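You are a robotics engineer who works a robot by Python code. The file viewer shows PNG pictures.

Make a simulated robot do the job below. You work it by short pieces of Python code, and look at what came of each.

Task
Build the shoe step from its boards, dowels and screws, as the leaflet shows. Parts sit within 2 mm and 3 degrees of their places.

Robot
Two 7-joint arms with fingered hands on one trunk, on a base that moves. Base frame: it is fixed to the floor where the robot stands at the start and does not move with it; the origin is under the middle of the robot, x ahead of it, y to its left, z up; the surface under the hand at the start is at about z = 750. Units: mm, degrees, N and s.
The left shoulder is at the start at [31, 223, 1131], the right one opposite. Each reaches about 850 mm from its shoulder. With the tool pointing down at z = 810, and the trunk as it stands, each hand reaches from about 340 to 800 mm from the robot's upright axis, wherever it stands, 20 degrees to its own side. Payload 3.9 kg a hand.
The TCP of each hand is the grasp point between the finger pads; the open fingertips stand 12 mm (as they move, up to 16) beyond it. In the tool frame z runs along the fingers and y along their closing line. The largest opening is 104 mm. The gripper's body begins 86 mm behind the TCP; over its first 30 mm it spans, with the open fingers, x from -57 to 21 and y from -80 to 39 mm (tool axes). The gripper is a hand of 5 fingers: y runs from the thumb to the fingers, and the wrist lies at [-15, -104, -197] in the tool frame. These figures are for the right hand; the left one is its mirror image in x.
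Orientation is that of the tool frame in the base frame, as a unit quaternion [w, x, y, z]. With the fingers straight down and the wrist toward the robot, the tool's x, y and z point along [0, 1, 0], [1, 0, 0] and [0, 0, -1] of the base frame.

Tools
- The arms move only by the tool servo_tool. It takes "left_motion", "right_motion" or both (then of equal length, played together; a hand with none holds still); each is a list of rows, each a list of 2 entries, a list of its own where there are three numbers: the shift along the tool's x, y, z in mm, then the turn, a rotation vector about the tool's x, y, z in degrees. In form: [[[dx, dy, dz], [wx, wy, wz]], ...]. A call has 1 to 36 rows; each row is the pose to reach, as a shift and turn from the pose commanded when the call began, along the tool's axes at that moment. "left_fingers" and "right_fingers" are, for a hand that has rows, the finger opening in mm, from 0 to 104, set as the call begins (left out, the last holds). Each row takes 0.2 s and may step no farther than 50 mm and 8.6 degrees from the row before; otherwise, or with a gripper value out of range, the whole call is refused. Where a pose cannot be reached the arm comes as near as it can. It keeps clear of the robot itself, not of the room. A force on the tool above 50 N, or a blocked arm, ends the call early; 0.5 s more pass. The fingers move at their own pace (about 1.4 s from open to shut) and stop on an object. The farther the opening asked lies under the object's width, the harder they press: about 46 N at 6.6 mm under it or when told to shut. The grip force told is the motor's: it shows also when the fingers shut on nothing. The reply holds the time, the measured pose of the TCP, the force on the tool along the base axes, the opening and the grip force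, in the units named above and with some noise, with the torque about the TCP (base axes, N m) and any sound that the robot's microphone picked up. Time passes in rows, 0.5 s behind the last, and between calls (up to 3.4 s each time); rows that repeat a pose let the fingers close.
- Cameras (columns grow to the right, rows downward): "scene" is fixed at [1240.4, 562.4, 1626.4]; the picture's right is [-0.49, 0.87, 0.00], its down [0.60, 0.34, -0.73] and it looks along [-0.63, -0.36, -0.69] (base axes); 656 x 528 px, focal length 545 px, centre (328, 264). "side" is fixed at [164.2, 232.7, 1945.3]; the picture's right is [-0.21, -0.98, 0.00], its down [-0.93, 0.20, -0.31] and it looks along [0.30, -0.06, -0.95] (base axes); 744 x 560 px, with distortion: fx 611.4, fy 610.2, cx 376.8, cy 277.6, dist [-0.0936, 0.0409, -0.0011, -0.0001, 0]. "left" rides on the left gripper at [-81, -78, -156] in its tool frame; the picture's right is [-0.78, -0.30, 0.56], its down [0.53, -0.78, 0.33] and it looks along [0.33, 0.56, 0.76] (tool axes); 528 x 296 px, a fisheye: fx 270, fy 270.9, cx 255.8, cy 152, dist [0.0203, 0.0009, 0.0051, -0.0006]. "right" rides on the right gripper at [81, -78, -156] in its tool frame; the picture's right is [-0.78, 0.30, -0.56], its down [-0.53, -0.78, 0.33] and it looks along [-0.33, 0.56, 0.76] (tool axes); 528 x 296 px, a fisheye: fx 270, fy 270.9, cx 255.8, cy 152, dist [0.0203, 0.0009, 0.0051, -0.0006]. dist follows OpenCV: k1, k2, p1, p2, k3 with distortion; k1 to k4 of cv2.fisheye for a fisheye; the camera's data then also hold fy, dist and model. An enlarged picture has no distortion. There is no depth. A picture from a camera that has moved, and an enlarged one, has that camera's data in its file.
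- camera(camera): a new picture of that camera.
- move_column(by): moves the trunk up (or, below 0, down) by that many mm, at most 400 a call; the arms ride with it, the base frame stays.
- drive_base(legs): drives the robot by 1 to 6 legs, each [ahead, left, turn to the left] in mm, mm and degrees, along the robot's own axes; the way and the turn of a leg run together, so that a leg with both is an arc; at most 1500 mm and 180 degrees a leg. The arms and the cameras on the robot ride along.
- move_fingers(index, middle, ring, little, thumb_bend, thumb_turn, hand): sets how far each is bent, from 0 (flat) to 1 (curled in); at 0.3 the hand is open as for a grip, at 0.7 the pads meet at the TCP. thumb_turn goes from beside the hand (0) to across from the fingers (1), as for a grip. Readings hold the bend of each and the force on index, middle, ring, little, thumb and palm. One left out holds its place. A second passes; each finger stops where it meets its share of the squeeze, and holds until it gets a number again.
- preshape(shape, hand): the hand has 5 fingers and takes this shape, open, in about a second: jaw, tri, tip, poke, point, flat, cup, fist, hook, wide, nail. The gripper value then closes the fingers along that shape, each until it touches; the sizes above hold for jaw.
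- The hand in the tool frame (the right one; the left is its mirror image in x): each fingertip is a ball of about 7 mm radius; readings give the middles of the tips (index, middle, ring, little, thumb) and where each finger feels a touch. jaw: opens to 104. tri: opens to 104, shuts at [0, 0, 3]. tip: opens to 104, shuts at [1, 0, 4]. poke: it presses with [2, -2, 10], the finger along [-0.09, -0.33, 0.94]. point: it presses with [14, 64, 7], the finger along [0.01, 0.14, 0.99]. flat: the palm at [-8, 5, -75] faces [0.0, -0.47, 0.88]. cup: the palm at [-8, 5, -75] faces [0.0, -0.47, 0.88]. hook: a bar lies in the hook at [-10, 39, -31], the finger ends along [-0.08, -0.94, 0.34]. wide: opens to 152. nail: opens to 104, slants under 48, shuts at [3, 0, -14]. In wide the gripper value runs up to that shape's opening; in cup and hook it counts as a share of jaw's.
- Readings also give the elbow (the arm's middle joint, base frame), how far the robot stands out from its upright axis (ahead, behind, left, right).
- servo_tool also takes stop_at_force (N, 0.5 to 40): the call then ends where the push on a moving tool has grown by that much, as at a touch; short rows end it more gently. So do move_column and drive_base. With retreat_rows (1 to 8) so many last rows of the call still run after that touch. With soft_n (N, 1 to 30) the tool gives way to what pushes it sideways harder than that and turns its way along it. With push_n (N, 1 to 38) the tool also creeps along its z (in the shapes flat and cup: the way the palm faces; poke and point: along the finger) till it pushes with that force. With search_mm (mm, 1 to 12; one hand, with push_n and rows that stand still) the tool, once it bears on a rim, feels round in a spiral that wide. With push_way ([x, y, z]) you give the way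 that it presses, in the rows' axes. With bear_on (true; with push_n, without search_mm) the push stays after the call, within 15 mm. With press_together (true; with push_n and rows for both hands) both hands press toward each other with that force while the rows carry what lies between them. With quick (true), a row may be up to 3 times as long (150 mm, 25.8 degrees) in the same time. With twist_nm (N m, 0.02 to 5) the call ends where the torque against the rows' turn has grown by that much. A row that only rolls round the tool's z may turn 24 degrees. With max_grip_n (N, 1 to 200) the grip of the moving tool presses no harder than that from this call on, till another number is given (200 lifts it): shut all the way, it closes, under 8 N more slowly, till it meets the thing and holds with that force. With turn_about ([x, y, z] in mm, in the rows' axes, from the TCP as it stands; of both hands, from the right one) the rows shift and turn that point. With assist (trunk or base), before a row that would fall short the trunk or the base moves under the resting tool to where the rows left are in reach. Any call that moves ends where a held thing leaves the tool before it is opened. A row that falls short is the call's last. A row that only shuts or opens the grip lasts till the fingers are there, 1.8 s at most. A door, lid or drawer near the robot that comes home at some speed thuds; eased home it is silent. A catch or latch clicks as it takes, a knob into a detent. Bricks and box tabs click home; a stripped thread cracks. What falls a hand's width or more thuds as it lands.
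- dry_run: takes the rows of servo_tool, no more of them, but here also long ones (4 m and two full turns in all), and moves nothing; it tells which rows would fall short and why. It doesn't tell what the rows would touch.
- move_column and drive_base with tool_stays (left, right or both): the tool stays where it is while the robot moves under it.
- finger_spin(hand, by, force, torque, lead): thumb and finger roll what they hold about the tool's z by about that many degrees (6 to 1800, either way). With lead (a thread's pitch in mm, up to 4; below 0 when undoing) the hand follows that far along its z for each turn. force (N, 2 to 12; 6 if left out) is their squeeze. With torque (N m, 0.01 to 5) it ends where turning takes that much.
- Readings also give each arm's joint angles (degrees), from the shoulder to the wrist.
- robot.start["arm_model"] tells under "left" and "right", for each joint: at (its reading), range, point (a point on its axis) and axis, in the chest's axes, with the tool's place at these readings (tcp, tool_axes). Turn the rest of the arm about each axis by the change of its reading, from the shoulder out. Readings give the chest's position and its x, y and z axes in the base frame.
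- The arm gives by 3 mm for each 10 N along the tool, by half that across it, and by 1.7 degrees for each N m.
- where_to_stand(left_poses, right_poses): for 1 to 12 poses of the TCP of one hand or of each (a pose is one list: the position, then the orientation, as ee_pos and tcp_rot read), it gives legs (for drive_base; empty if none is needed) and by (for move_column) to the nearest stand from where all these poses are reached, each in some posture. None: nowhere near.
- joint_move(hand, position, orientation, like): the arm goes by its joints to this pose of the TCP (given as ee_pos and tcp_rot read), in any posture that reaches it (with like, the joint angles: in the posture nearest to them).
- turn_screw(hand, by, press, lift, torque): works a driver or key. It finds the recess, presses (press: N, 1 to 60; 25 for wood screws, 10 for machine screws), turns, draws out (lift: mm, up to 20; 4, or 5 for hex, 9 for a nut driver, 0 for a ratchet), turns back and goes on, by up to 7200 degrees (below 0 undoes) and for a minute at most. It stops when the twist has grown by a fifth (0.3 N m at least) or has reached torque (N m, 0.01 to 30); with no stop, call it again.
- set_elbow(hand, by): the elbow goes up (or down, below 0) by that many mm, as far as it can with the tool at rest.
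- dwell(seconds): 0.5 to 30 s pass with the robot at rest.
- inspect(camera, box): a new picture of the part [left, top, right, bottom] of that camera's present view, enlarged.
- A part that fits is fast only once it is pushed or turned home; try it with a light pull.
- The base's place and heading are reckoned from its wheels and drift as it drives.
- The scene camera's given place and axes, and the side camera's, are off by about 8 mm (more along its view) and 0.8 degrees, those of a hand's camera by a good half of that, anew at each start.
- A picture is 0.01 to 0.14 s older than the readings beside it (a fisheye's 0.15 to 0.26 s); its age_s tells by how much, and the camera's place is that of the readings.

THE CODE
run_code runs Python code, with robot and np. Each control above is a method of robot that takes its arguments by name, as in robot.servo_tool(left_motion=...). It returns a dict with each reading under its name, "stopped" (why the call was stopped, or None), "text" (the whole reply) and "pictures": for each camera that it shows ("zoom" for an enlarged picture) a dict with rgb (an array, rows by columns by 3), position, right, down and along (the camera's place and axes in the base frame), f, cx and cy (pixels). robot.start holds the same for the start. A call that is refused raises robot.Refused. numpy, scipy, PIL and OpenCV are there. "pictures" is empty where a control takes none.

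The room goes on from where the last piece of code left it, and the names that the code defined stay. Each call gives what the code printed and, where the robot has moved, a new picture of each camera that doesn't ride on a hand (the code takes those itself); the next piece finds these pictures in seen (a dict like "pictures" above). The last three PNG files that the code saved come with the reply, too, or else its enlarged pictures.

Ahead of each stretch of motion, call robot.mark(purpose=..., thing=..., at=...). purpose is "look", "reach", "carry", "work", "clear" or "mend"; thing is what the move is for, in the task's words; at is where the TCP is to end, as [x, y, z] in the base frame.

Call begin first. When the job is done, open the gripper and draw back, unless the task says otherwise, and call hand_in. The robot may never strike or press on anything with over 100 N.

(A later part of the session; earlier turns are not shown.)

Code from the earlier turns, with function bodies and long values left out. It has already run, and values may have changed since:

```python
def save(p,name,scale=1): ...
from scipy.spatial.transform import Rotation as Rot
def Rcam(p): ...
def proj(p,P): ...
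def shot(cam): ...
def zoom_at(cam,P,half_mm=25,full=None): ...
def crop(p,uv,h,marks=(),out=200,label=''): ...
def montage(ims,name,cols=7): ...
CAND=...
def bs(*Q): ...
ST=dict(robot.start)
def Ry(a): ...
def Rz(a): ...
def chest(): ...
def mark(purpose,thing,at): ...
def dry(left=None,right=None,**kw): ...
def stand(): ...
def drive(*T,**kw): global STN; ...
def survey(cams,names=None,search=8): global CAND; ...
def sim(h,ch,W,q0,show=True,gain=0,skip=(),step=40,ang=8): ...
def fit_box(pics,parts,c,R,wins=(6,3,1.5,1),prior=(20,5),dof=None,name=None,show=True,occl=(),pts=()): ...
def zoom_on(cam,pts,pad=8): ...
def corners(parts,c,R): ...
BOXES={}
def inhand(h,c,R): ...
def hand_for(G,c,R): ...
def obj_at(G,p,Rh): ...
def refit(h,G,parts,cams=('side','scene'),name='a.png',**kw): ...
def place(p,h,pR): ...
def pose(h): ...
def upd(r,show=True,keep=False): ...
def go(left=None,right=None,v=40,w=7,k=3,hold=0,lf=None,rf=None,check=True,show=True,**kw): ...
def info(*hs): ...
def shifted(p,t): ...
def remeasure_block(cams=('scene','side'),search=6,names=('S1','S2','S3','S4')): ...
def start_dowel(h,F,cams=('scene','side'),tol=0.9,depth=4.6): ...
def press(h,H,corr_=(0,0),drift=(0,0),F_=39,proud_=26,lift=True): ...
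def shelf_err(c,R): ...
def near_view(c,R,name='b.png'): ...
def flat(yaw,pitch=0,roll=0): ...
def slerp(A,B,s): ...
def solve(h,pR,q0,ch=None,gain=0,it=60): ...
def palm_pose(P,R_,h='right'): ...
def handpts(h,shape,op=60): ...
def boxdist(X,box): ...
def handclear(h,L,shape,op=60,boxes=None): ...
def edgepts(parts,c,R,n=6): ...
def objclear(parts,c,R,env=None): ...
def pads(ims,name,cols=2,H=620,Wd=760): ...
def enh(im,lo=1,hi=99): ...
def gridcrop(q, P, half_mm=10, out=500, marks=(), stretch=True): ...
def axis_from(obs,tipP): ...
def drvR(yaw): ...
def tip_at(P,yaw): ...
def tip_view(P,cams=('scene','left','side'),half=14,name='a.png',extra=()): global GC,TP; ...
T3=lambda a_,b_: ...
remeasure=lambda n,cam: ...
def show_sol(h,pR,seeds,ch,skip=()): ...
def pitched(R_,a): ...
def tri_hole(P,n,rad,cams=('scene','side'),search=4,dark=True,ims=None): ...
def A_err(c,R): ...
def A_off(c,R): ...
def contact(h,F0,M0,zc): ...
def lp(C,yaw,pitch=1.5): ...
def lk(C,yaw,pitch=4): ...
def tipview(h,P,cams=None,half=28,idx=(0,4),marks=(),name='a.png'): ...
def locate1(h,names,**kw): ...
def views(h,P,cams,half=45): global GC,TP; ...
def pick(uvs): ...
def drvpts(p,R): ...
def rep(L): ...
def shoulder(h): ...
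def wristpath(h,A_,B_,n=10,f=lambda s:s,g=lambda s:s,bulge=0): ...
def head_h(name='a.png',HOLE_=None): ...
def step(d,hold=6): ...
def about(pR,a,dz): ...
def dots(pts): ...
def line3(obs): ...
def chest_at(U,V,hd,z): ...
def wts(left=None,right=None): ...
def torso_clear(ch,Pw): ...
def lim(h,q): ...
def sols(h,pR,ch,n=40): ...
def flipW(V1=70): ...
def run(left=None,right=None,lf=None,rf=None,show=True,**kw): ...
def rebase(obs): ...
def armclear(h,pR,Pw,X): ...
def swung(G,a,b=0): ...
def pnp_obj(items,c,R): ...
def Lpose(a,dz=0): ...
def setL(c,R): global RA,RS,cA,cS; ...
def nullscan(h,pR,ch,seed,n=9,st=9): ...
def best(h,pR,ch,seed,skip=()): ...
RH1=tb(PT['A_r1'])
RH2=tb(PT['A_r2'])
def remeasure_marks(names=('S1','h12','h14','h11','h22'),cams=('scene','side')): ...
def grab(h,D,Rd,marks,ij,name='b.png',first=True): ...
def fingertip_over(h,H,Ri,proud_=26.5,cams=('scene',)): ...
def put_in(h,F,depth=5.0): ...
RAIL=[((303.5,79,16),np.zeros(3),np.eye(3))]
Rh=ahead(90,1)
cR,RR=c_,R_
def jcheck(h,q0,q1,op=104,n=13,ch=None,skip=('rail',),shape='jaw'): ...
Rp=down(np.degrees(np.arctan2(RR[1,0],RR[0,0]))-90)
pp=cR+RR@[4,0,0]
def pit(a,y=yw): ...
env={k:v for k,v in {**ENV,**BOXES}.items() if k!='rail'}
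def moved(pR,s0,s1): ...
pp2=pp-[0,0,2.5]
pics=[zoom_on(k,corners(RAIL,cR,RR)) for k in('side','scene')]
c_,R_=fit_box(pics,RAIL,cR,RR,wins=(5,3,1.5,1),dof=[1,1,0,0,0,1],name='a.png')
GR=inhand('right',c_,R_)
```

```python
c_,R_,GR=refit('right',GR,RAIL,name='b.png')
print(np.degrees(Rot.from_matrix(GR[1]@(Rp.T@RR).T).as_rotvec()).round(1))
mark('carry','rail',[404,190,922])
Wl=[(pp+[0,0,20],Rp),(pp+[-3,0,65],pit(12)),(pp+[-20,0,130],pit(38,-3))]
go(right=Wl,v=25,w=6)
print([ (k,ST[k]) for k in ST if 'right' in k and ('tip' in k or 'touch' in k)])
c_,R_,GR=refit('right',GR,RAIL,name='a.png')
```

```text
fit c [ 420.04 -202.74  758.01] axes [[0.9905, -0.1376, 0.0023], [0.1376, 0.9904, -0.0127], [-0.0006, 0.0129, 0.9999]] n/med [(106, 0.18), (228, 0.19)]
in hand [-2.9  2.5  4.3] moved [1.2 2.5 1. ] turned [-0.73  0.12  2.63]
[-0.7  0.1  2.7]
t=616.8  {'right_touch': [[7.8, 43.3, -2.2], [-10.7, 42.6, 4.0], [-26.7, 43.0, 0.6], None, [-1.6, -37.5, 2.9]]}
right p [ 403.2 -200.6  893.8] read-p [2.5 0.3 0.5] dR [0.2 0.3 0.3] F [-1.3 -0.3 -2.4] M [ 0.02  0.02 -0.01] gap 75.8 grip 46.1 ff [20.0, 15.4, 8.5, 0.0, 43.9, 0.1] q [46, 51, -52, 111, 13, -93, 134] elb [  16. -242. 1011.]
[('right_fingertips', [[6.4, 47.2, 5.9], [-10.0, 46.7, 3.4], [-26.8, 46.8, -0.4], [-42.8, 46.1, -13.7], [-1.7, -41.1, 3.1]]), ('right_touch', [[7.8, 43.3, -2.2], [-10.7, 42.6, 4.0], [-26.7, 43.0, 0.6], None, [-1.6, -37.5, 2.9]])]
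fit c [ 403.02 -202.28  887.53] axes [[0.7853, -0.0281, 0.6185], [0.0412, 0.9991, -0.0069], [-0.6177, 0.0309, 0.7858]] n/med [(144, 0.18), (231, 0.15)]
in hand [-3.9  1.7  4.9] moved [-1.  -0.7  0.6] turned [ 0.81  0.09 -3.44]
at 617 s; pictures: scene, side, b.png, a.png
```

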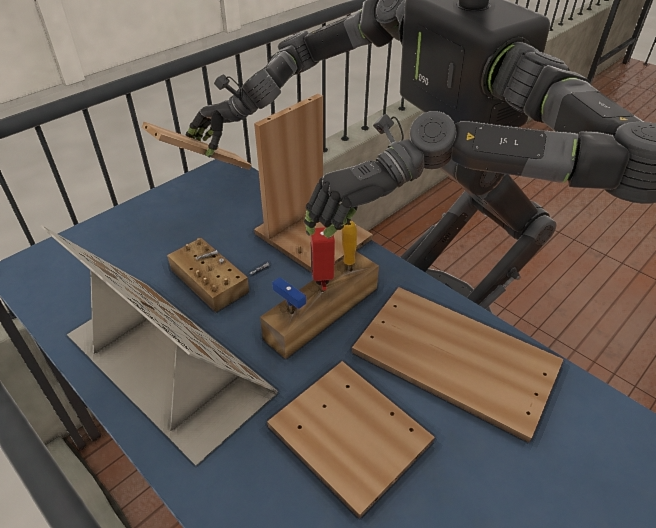

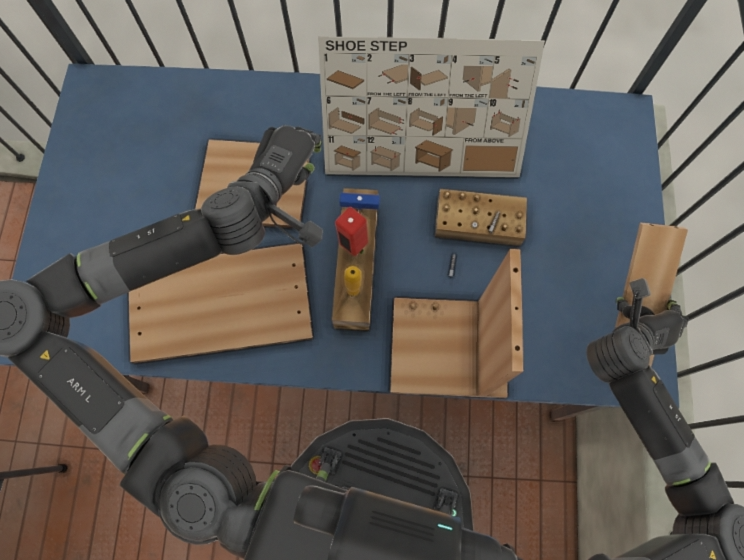

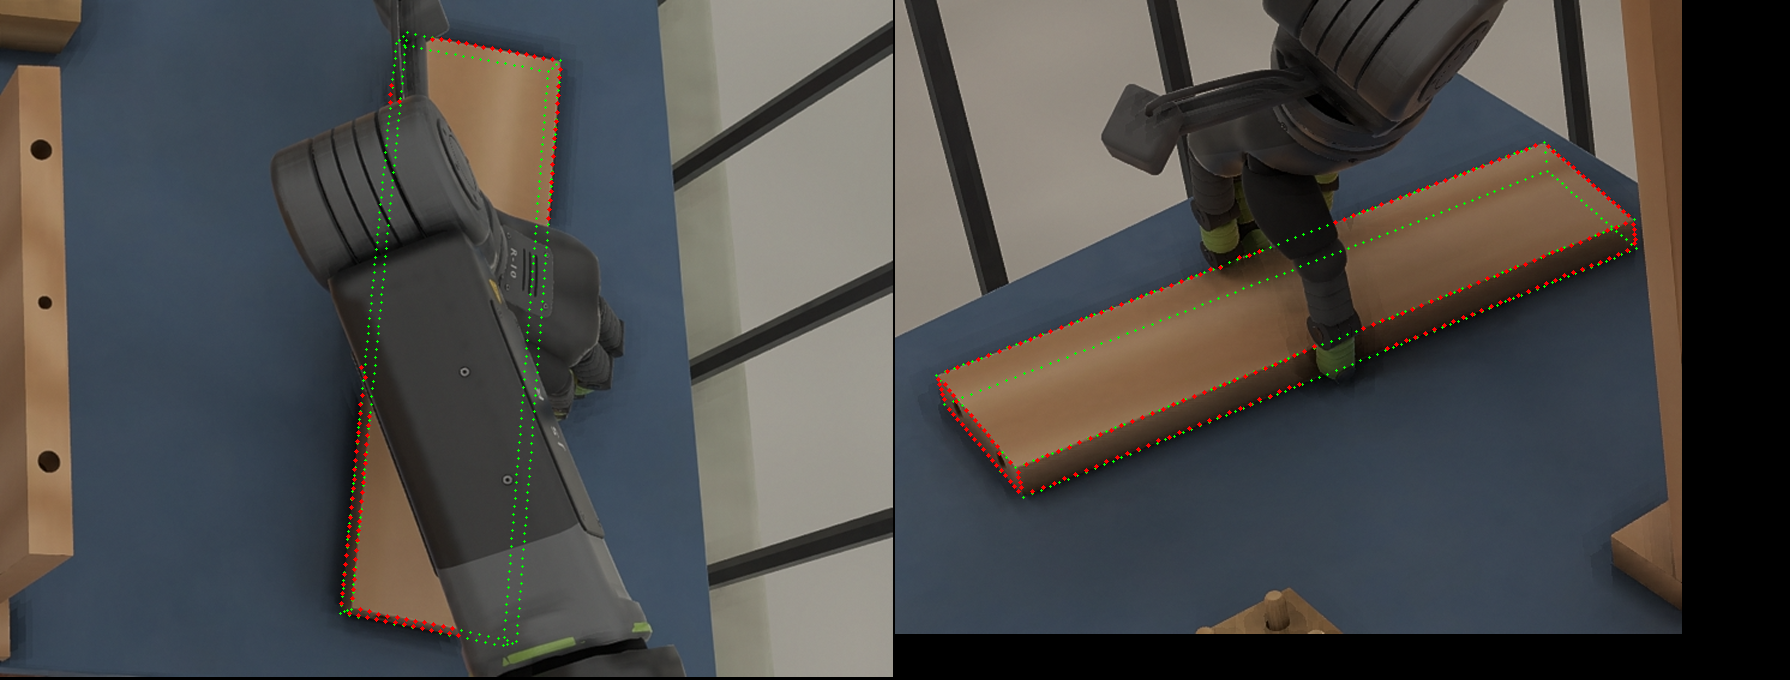

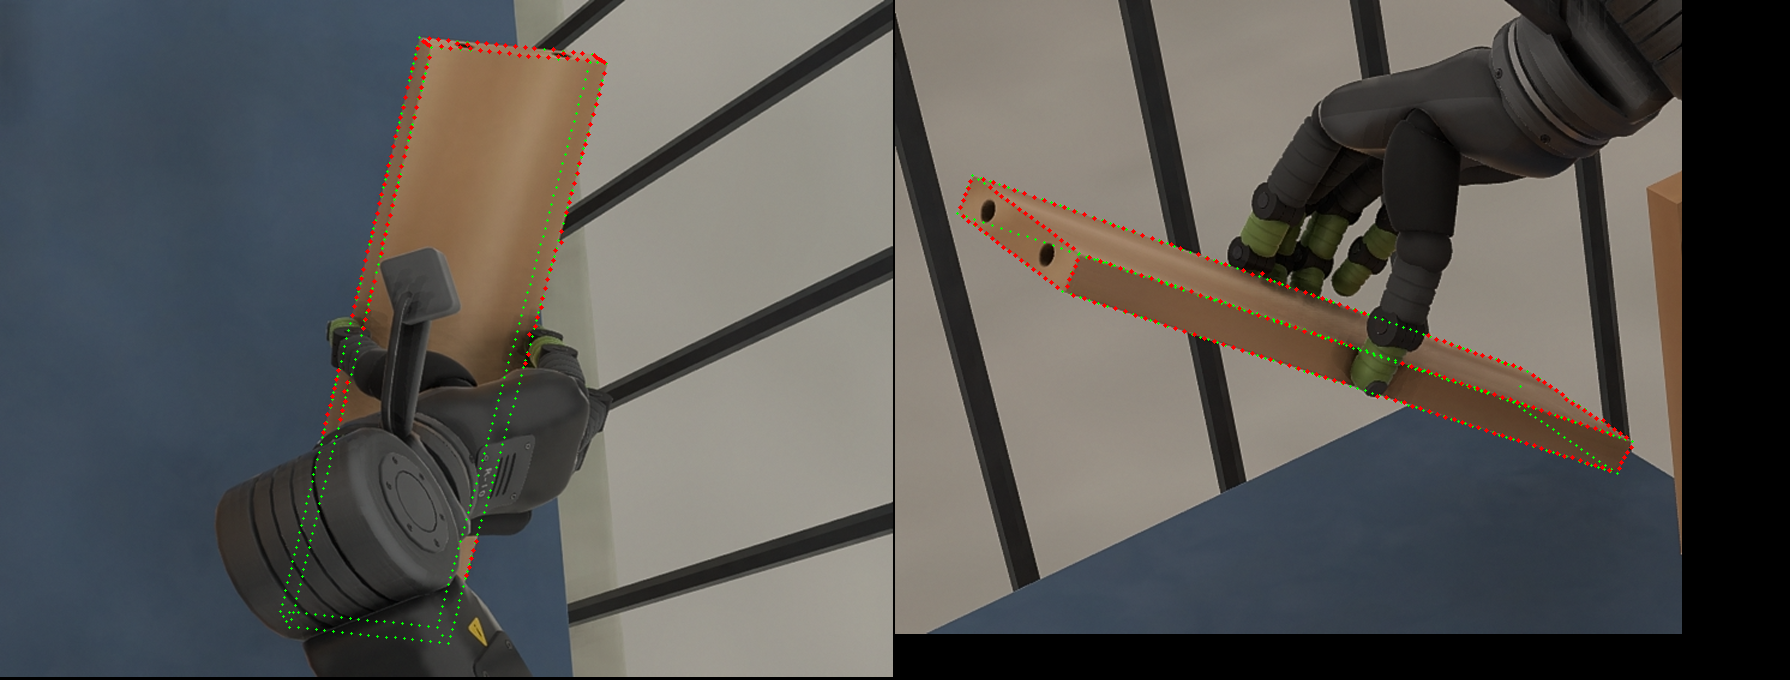

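```python
go(right=[(np.array([365,-195,945.]),pit(68,3)),(np.array([315,-190,960.]),pit(90,8))],v=25,w=5.5)
print([ (k,ST[k]) for k in ST if 'right' in k and ('tip' in k or 'touch' in k)])
c_,R_,GR=refit('right',GR,RAIL,name='a.png'); print(chest()[0].round(0),stand(),ST['stands out'])
```

```text
t=619.8  {'right_touch': [[6.5, 43.8, -0.9], [-10.0, 43.3, 4.1], [-27.4, 43.3, 0.0], None, [-2.5, -36.5, 2.6]]}
right p [ 315. -190.  960.] read-p [ 1.3 -1.3  1.4] dR [-0.   0.4 -0.1] F [-0.3 -0.7 -2.7] M [-0.02  0.02  0.  ] gap 63.7 grip 45.7 ff [20.6, 16.5, 7.8, 0.0, 44.9, 0.1] q [-18, 46, -5, 127, -45, -43, 173] elb [-191. -171.  940.]
[('right_fingertips', [[6.4, 47.2, 5.9], [-10.0, 46.7, 3.4], [-28.2, 47.7, -1.3], [-42.8, 46.1, -13.7], [-1.7, -41.1, 3.1]]), ('right_touch', [[6.5, 43.8, -0.9], [-10.0, 43.3, 4.1], [-27.4, 43.3, 0.0], None, [-2.5, -36.5, 2.6]])]
fit c [ 321.57 -192.41  954.49] axes [[-0.0162, 0.0096, 0.9998], [-0.1262, 0.9919, -0.0115], [-0.9919, -0.1263, -0.0149]] n/med [(228, 0.12), (233, 0.24)]
in hand [-5.5  3.3  6.2] moved [-1.6  1.6  1.3] turned [-0.82  0.65  0.08]
[ -49.  263. 1165.] (array([-35.61, 257.13]), np.float64(-15.358901781449116)) [568.0, 380.0, 601.0, 535.0]
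at 620 s; pictures: scene, side, a.png
```

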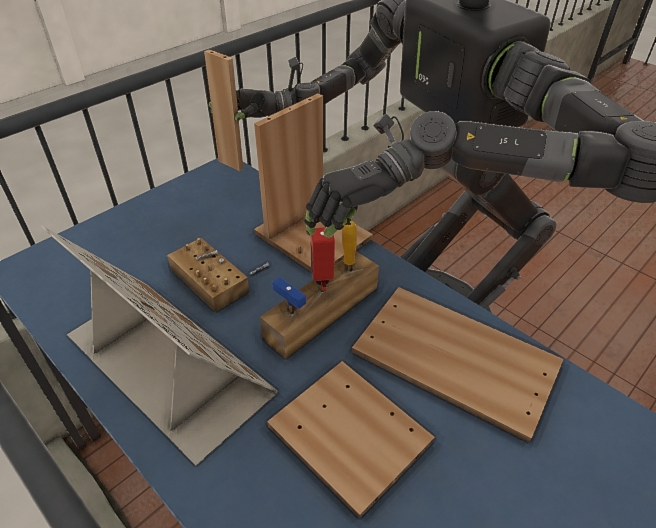

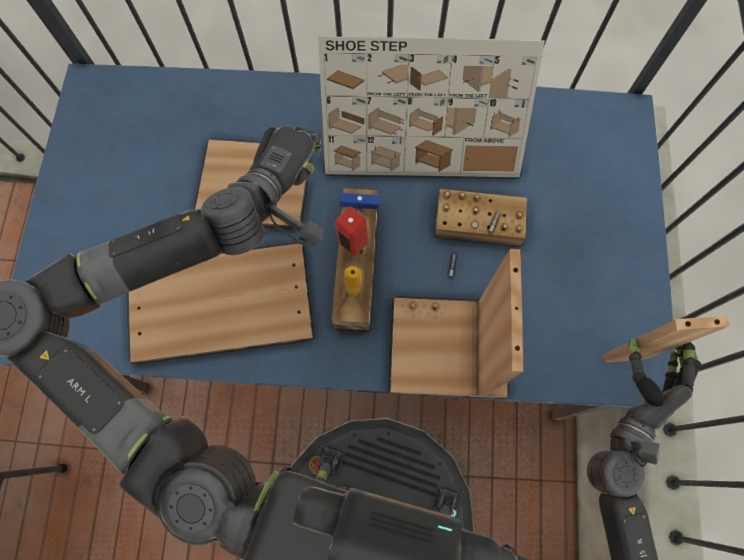

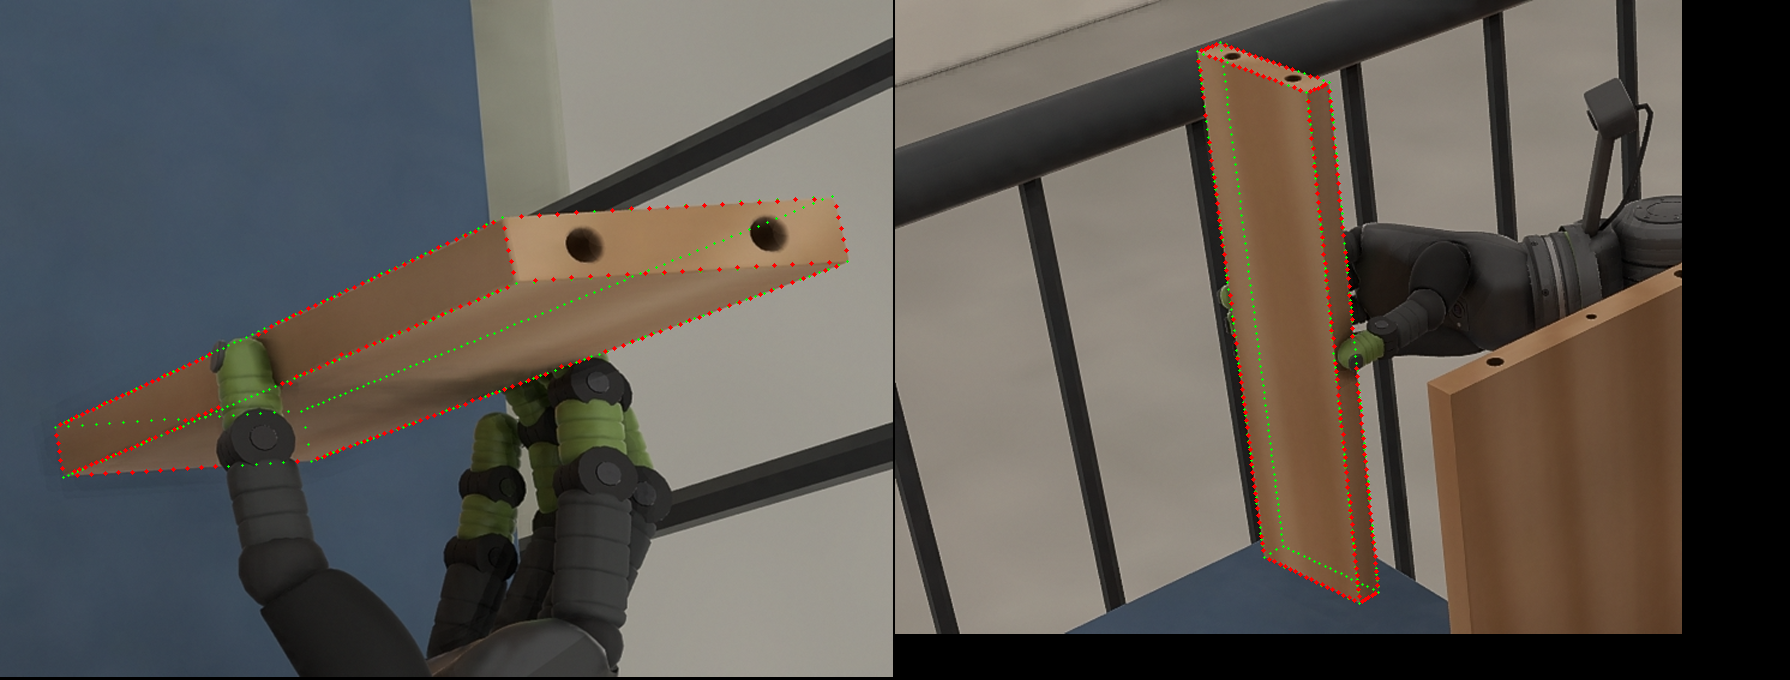

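```python
drive((-150,540,-22))
info()
survey(['side'],search=10)
print([(k,o['n']) for k,o in enumerate(CAND)])
```

```text
t=622.4  {'right_touch': [[6.4, 43.7, -2.6], [-11.3, 43.9, 4.1], [-28.3, 43.3, 0.3], None, [0.4, -36.0, 3.0]]}
legs [[-199.1, 231.5, -6.6]] stand (array([-136.14,  535.46]), np.float64(-22.453052014721603))
left p [ 476.1  601.  1061.8] read-p [0. 0. 0.] dR [0. 0. 0.] F [-0.4 -0.2  0.5] M [-0.02 -0.01  0.  ] gap 18.1 grip 0.0 ff [0.1, 0.0, 0.0, 0.0, 0.1, 0.0] q [111, 73, -106, 120, 39, -47, 67] elb [ 193.  975. 1196.]
right p [156.4  45.7 961.2] read-p [0. 0. 0.] dR [0. 0. 0.] F [ 0.6  0.3 -2.4] M [-0.02 -0.01  0.01] gap 73.9 grip 45.7 ff [21.0, 16.9, 7.5, 0.0, 45.1, 0.1] q [-18, 46, -5, 127, -45, -43, 173] elb [-344.  130.  938.]
[(0, 'B_f'), (1, 'B_s'), (2, 'B_b'), (3, 'B_r2'), (4, 'B_r1'), (5, 'A_r1'), (6, 'A_r2'), (7, 'T_l1'), (8, 'T_ls'), (9, 'T_l2'), (10, 'T_r1'), (11, 'T_rs'), (12, 'T_r2'), (13, 'S1'), (14, 'S2'), (15, 'S3'), (16, 'S4'), (17, 'key'), (18, 'drv'), (19, 'oS1'), (20, 'oS2'), (21, 'oS3'), (22, 'oS4'), (23, 'h12'), (24, 'h14'), (25, 'h11'), (26, 'h22'), (27, 'E_f'), (28, 'E_s'), (29, 'E_b')]
at 622 s; pictures: scene, side, a.png
```

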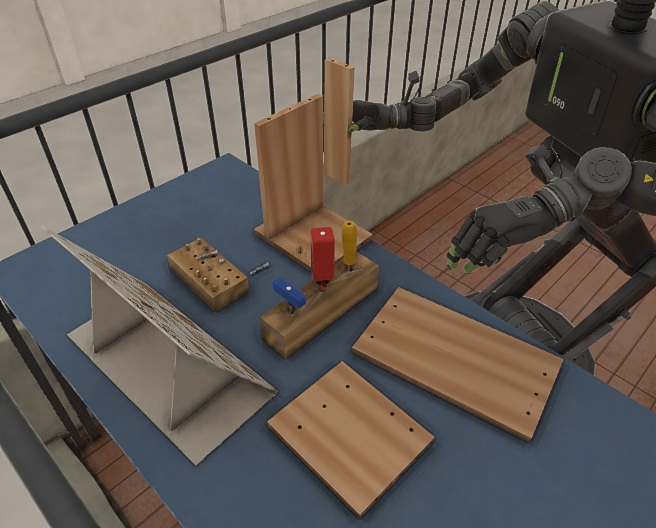

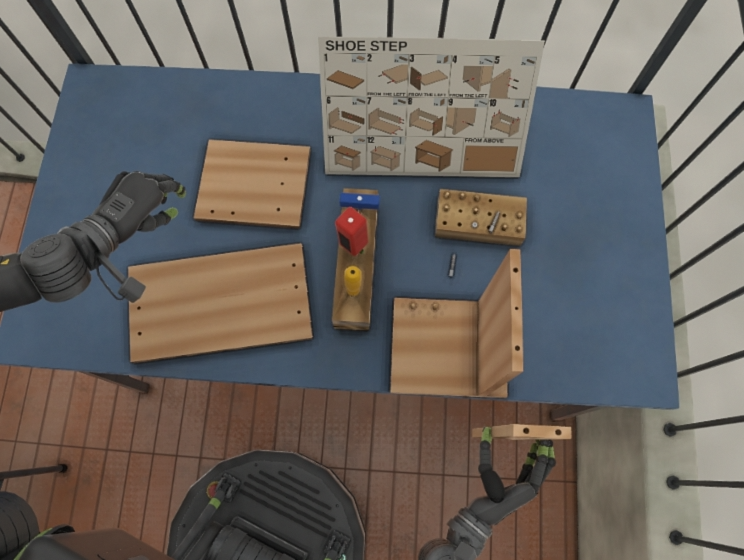

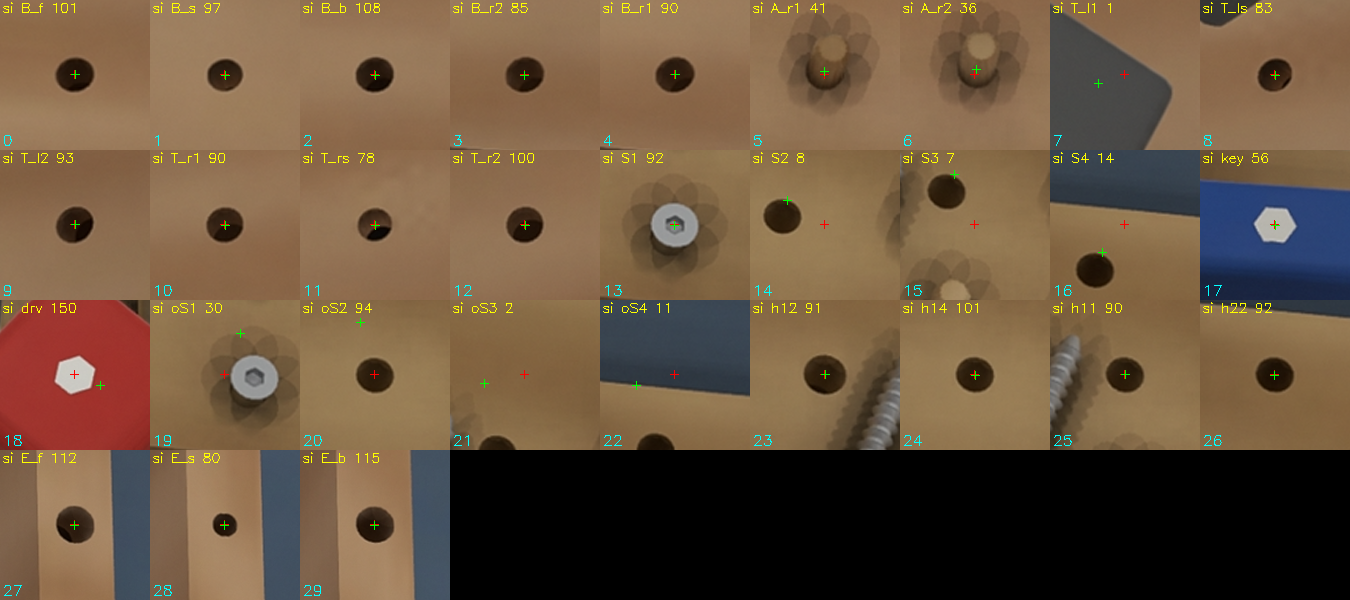

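```python
good=['B_f','B_s','B_b','B_r1','B_r2','T_l1','T_ls','T_l2','T_r1','T_rs','T_r2','S1','key','h12','h14','h11','h22','E_f','E_s','E_b']
survey(['left','right'],good,search=14)
print([(k,o['n']) for k,o in enumerate(CAND)])
pads([shot('left')['rgb'],shot('right')['rgb']],'b.png',H=300,Wd=530)
```

```text
[(0, 'B_f'), (1, 'B_s'), (2, 'B_b'), (3, 'B_r2'), (4, 'T_r1'), (5, 'T_rs'), (6, 'T_r2'), (7, 'S1'), (8, 'key'), (9, 'h12'), (10, 'h14'), (11, 'h11'), (12, 'h22'), (13, 'S1'), (14, 'h12'), (15, 'h14'), (16, 'h11'), (17, 'h22'), (18, 'E_f'), (19, 'E_s'), (20, 'E_b')]
at 622 s; pictures: a.png, b.png
```

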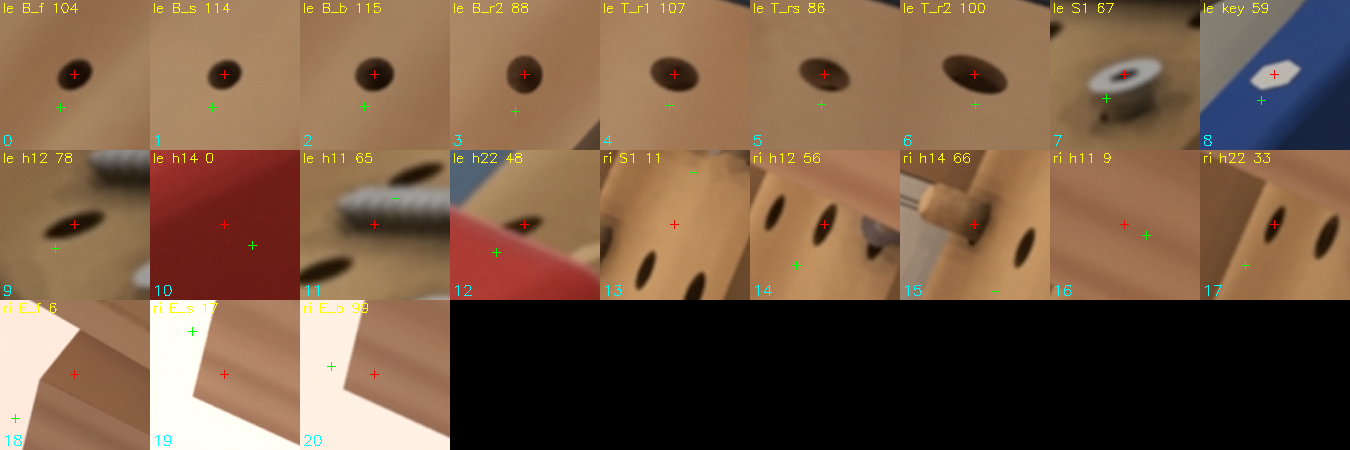

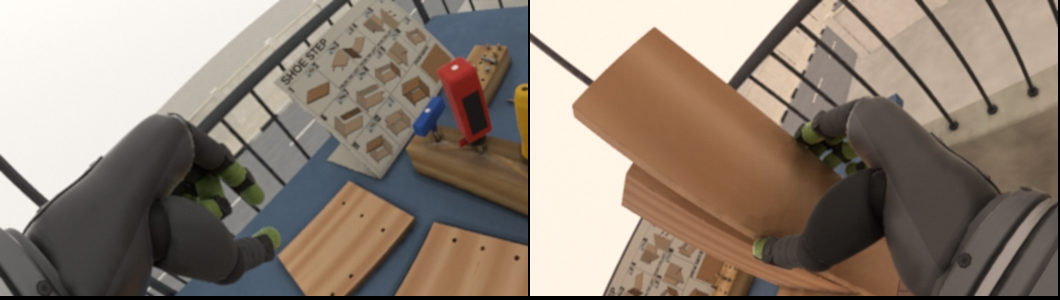

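```python
rebase([CAND[i] for i in(0,1,2,3,4,5,6,7,8,9,14)])
c_,R_,GR=refit('right',GR,RAIL,name='a.png')
print(RH1,RH2,np.degrees(np.arctan2(*(RH1-RH2)[:2]*[1,-1])))
```

```text
base [ 0.64  6.38  0.36 -0.19] res [0.43 0.28 0.17 0.32 0.06 0.2  0.23 0.1  0.27 0.11 3.11] stand (array([-139.06,  538.12]), np.float64(-22.09708009141676))
fit c [159.95  49.26 955.51] axes [[-0.0395, -0.0258, 0.9989], [-0.012, 0.9996, 0.0254], [-0.9991, -0.011, -0.0398]] n/med [(15, 0.25), (215, 0.19)]
in hand [-5.7  1.   3.4] moved [-0.1 -2.3 -2.7] turned [0.32 1.96 1.92]
[408.8  168.18 765.9 ] [408.   212.15 765.9 ] 1.0423372038339371
at 622 s; pictures: a.png
```

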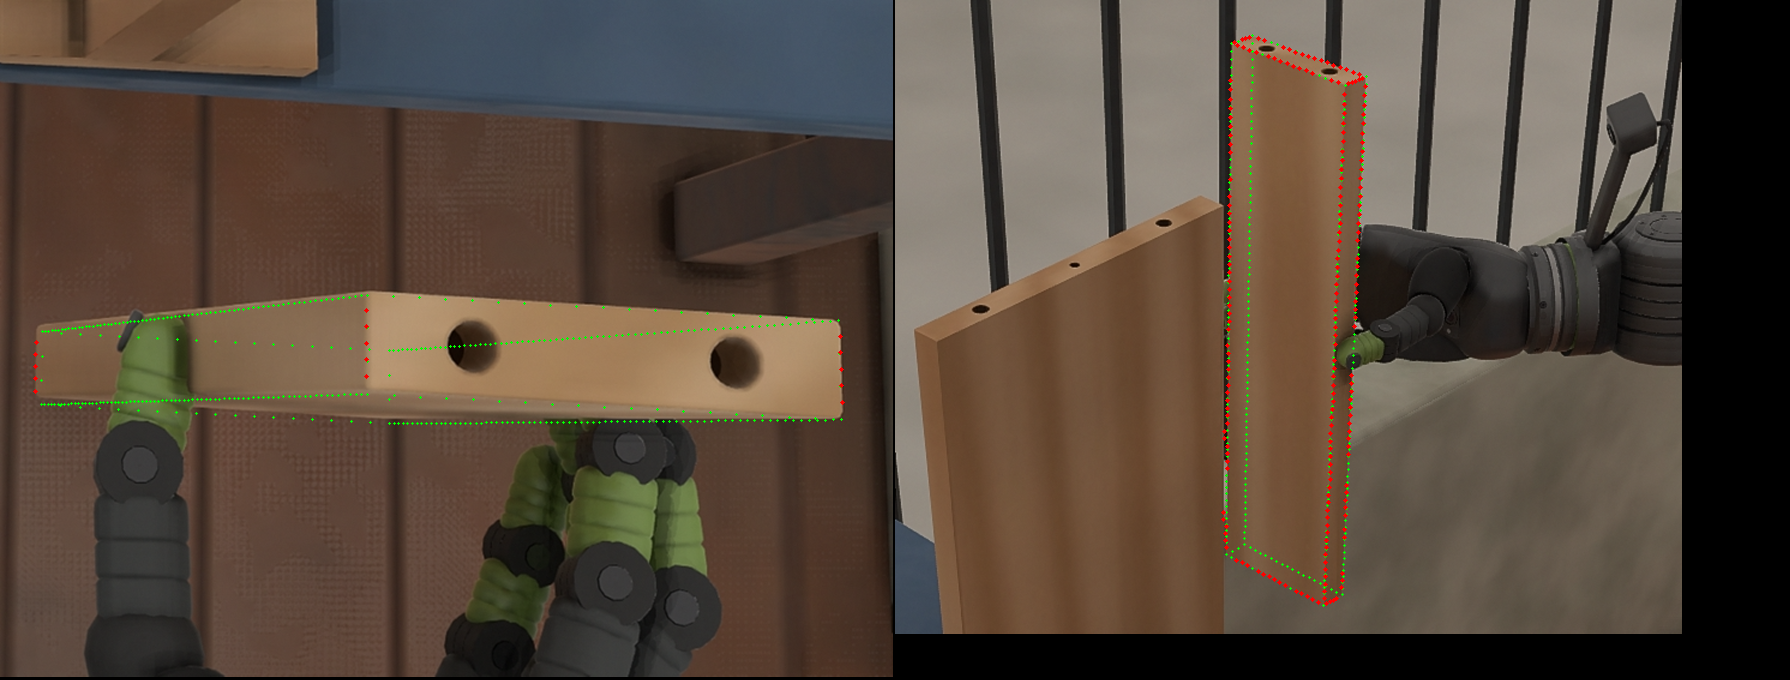

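```python
ims=[]
for cam in('side','scene'):
    for H in(RH1,RH2):
        q=zoom_at(cam,bs(H+[0,0,12]),20); k=q['f']/((bs(H)-q['position'])@Rcam(q))[2]; th=np.linspace(0,2*np.pi,8,endpoint=False); ring=np.c_[np.cos(th),np.sin(th),0*th]
        ims.append(crop(q,proj(q,bs(H+[0,0,12]))[0],18*k,[(u,(255,0,0)) for u in proj(q,bs(H+[0,0,19]+2.8*ring))]+[(u,(0,255,0)) for u in proj(q,bs(H+4*ring))],450,cam))
montage(ims,'a.png',4)
RRf=Rz(1.04)@Ry(-90); cRf=(RH1+RH2)/2+[0,0,151.75]
hp=hand_for(GR,cRf+[0,0,27],RRf); print(hp[0].round(1),np.degrees(Rot.from_matrix(hp[1]@Rh.T).as_rotvec()).round(1))
ch=chest(); qn=np.array(ST['right_joint angles'],float)
Wp=[(np.array([185,150,962.]),slerp(pose('right')[1],hp[1],0.5)),(np.array([260,190,960.]),hp[1]),(hp[0]+[-40,0,10],hp[1]),hp]
q3,log=sim('right',ch,[pose('right')]+Wp,qn,skip=('rail',))
print([ (torso_clear(ch,l[3]),objclear(RAIL,*obj_at(GR,l[0],l[1]),env)[0]) for l in log]); print(handclear('right',[l[:2] for l in log],'jaw',79,{k:BOXES[k] for k in('shelf','A')}))
dry(right=Wp,v=30)
```

```text
[405.2 191.3 950.4] [-1.3  2.8  0.5]
  [185. 150. 962.] [-10  32 -20 133 -50 -53 156] err 0.0 elbow [-302.  184.  882.] clear (106, 'hand', 'shelf')
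  [260. 190. 960.] [  4  21 -29 123 -51 -56 148] err 0.0 elbow [-216.  213.  852.] clear (75, 'hand', 'shelf')
  [365. 191. 960.] [ 20  12 -32 103 -50 -53 149] err 0.0 elbow [-116.  228.  859.] clear (58, 'hand', 'shelf')
  [405. 191. 950.] [ 25   8 -32  93 -53 -51 152] err 0.0 elbow [-84. 236. 867.] clear (57, 'hand', 'shelf')
[(139, 53), (111, 49), (82, 52), (77, 40), (72, 36), (68, 36), (74, 36), (82, 36), (83, 36), (85, 31), (83, 26)]
[65, 51, 47, 37, 37, 41, 40, 40, 40, 40, 39]
dry 14 rows: ['every row is in reach']
at 622 s; pictures: scene, side, a.png
```

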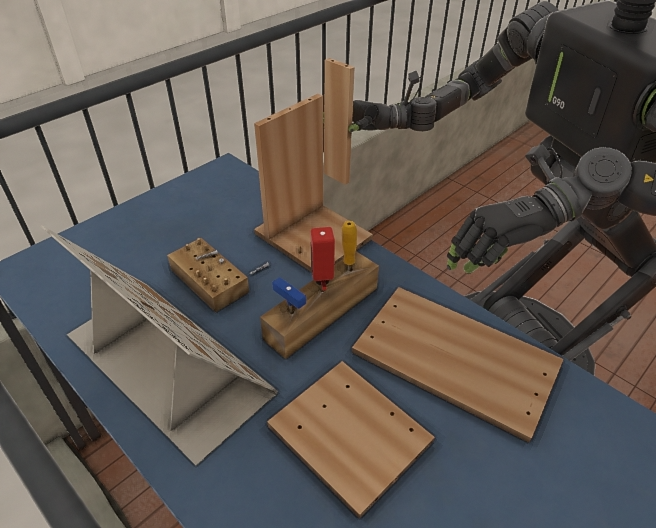

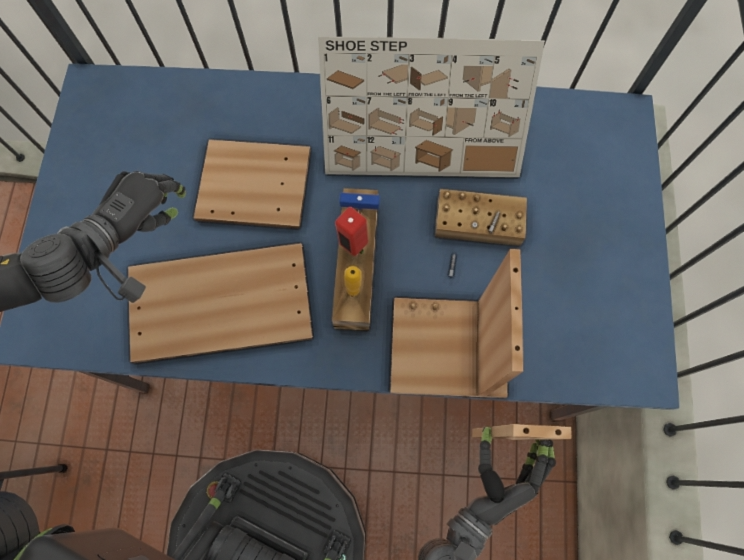

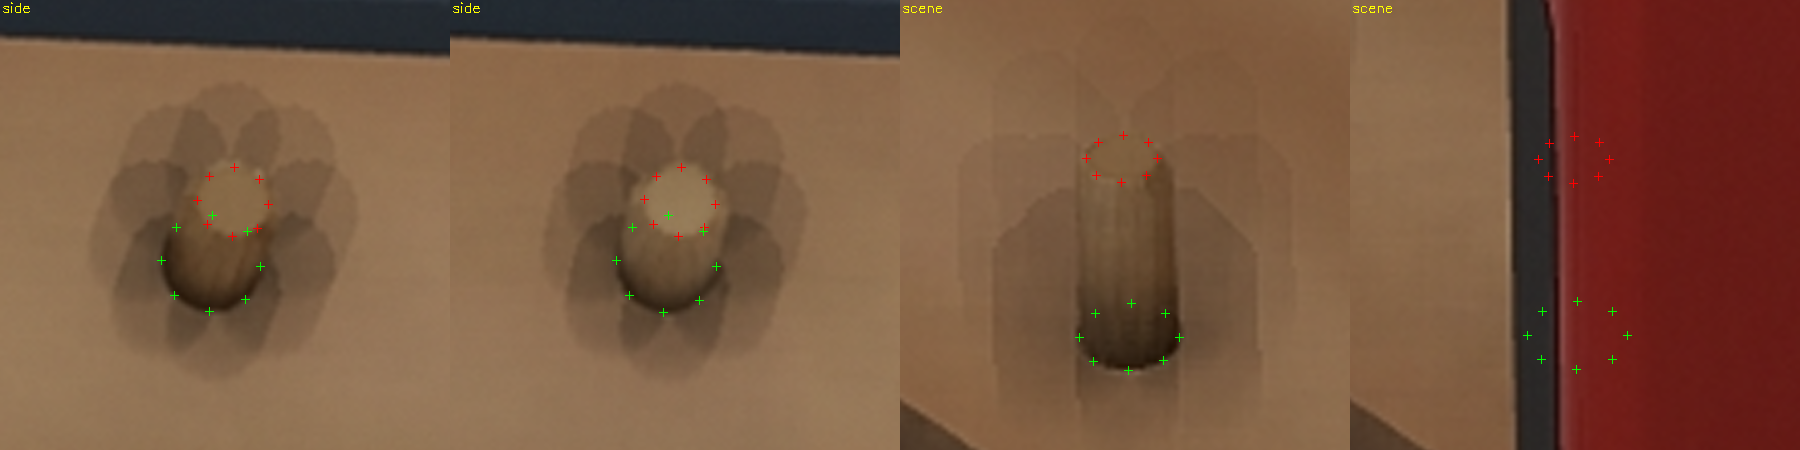

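```python
mark('carry','rail',hp[0]-[0,0,27])
upd(robot.preshape(shape='flat',hand='left'))
near=palm_pose(np.array([400,420,1160.]),flat(-55),'left')
go(right=Wp,left=[near],v=30)
print([ (k,ST[k]) for k in ST if ('tip' in k and 'left' in k)])
c_,R_,GR=refit('right',GR,RAIL,name='a.png')
def rail_err(c,R):
    b=[c+R@[-151.75,y,0] for y in(-22,22)]; print('holes-dowels',(b[0]-RH1).round(1),(b[1]-RH2).round(1),'tilt',np.degrees(Rot.from_matrix(R@RRf.T).as_rotvec()).round(2),'top z %.1f'%(c+R@[151.75,0,0])[2])
rail_err(c_,R_); save(shot('left'),'b.png',2)
```

```text
t=623.3  {'right_touch': [[5.6, 43.9, -1.7], [-11.7, 43.9, 4.6], [-27.5, 43.7, 0.2], None, [-1.1, -36.0, 3.3]]}
t=626.6  {'right_touch': [[5.9, 44.7, -0.5], [-10.6, 44.3, 4.2], [-28.3, 44.1, -0.3], None, [-2.0, -35.8, 2.9]]}
left p [ 411.2  390.1 1091.5] read-p [ 3.9 -1.2  1.1] dR [0.  0.1 0.2] F [ 0.8 -0.4  0.4] M [-0.01 -0.   -0.01] gap 0.0 grip 0.1 ff [0.1, 0.0, 0.0, 0.0, 0.0, 0.0] q [111, 44, -104, 108, 51, -34, 59] elb [ 268.  847. 1238.]
right p [405.2 191.3 950.4] read-p [-0.1  2.2 -0.8] dR [-0.  -0.4  0.2] F [ 0.3  0.6 -2.8] M [0.02 0.01 0.  ] gap 72.4 grip 46.1 ff [18.5, 16.9, 7.8, 0.0, 43.3, 0.0] q [23, 5, -28, 93, -55, -47, 150] elb [-84. 258. 864.]
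[('left_fingertips', [[-10.5, 96.1, -23.2], [11.1, 103.2, -16.2], [32.0, 98.7, -24.4], [55.4, 76.1, -36.6], [-40.3, 56.6, -46.8]])]
fit c [410.05 190.83 944.43] axes [[0.0008, 0.0213, 0.9998], [-0.021, 0.9996, -0.0213], [-0.9998, -0.021, 0.0012]] n/med [(110, 0.23), (203, 0.19)]
in hand [-5.8  0.4  5.1] moved [-0.1 -0.6  1.7] turned [ 0.1  -0.08 -1.23]
holes-dowels [ 1.6 -2.6 27.3] [ 1.5 -2.6 26.3] tilt [-1.22  0.05  0.16] top z 1096.1
at 627 s; pictures: scene, side, a.png, b.png
```

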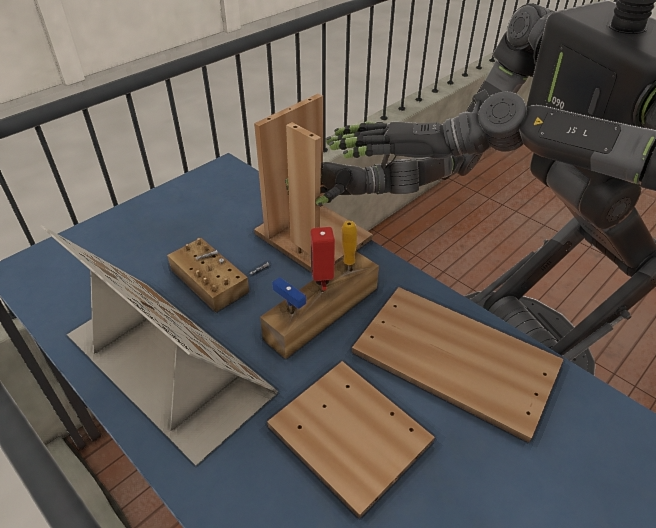

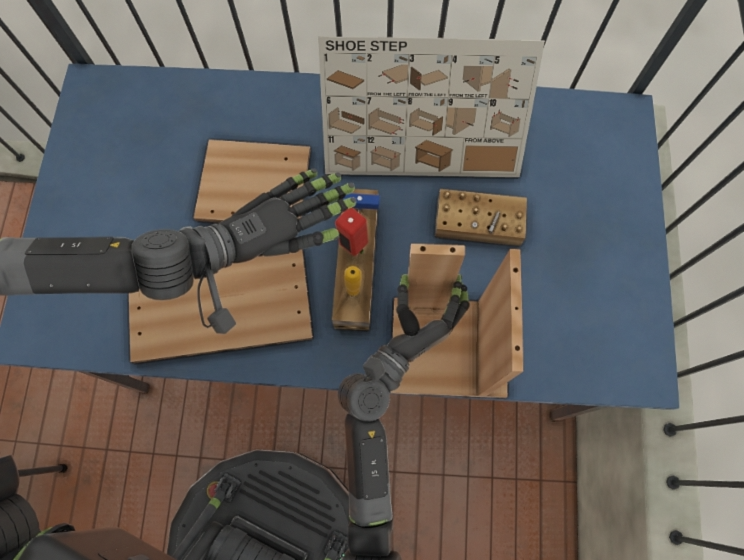

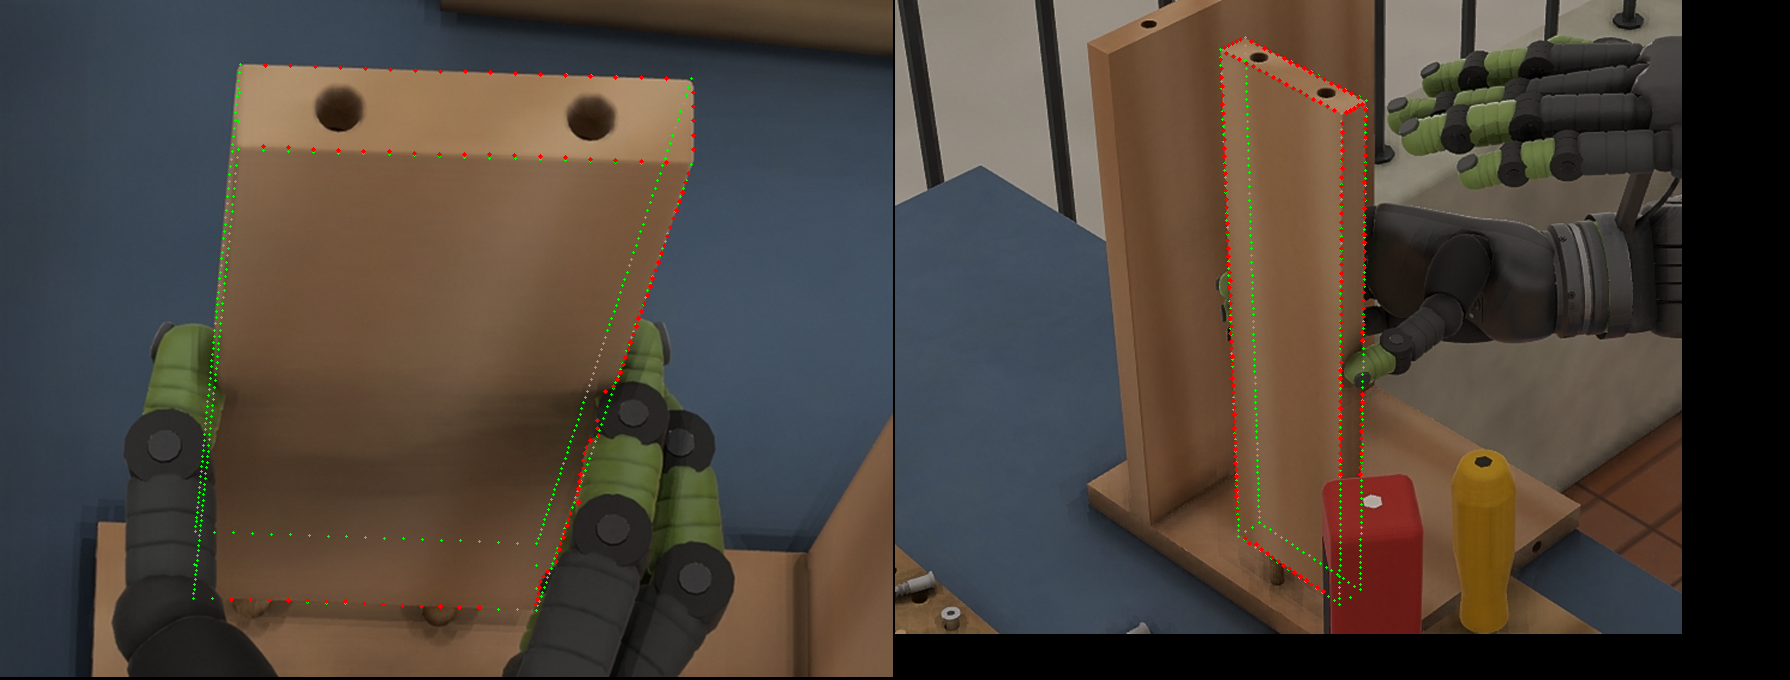

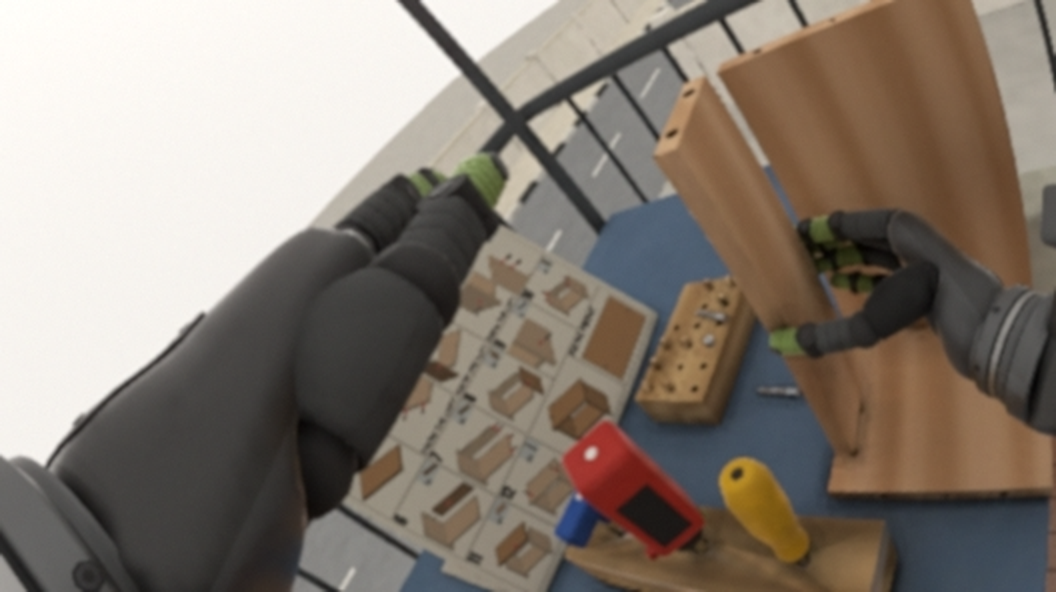

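```python
hp=hand_for(GR,cRf+[0,0,21],RRf)
go(right=[hp],v=10,w=2,k=2)
c_,R_,GR=refit('right',GR,RAIL,name='a.png',wins=(4,2,1))
rail_err(c_,R_)
def rail_bottom(c,R,name='b.png'):
    ims=[]
    for cam in('scene','side','left'):
        P=(RH1+RH2)/2+[0,0,15]; q=zoom_at(cam,bs(P),50)
        if q is None: continue
        if cam=='left': q=place(q,'left',pose('left'))
        k=q['f']/((bs(P)-q['position'])@Rcam(q))[2]
        ims.append(crop(q,proj(q,bs(P))[0],48*k,[(u,(255,0,0)) for u in proj(q,bs(np.array([c+R@[-151.75,y,z] for y in(-39.5,39.5) for z in(-8,8)])))]+[(u,(0,255,0)) for u in proj(q,bs(np.array([RH1,RH2])))],600,cam))
    montage(ims,name,3)
rail_bottom(c_,R_)
```

```text
t=627.4  {'right_touch': [[6.9, 44.5, -2.7], [-11.1, 44.4, 3.6], [-27.8, 42.7, 1.1], None, [1.9, -35.6, 3.5]]}
right p [403.6 190.5 944.7] read-p [0.6 1.4 0.9] dR [-0.2  0.   0.1] F [ 0.  -0.4 -1.6] M [ 0.03  0.03 -0.03] gap 74.0 grip 45.7 ff [20.0, 16.6, 7.1, 0.0, 43.6, 0.0] q [22, 5, -27, 93, -55, -47, 150] elb [-89. 260. 860.]
fit c [408.12 188.83 939.92] axes [[0.0031, -0.015, 0.9999], [-0.0121, 0.9998, 0.015], [-0.9999, -0.0121, 0.0029]] n/med [(147, 0.17), (199, 0.18)]
in hand [-4.5  1.8  4.7] moved [ 1.3  1.3 -0.4] turned [-0.31 -0.16  0.88]
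holes-dowels [-0.9  0.9 22. ] [-0.6  0.9 22.6] tilt [ 0.86  0.18 -0.35] top z 1091.7
at 627 s; pictures: scene, side, a.png, b.png
```

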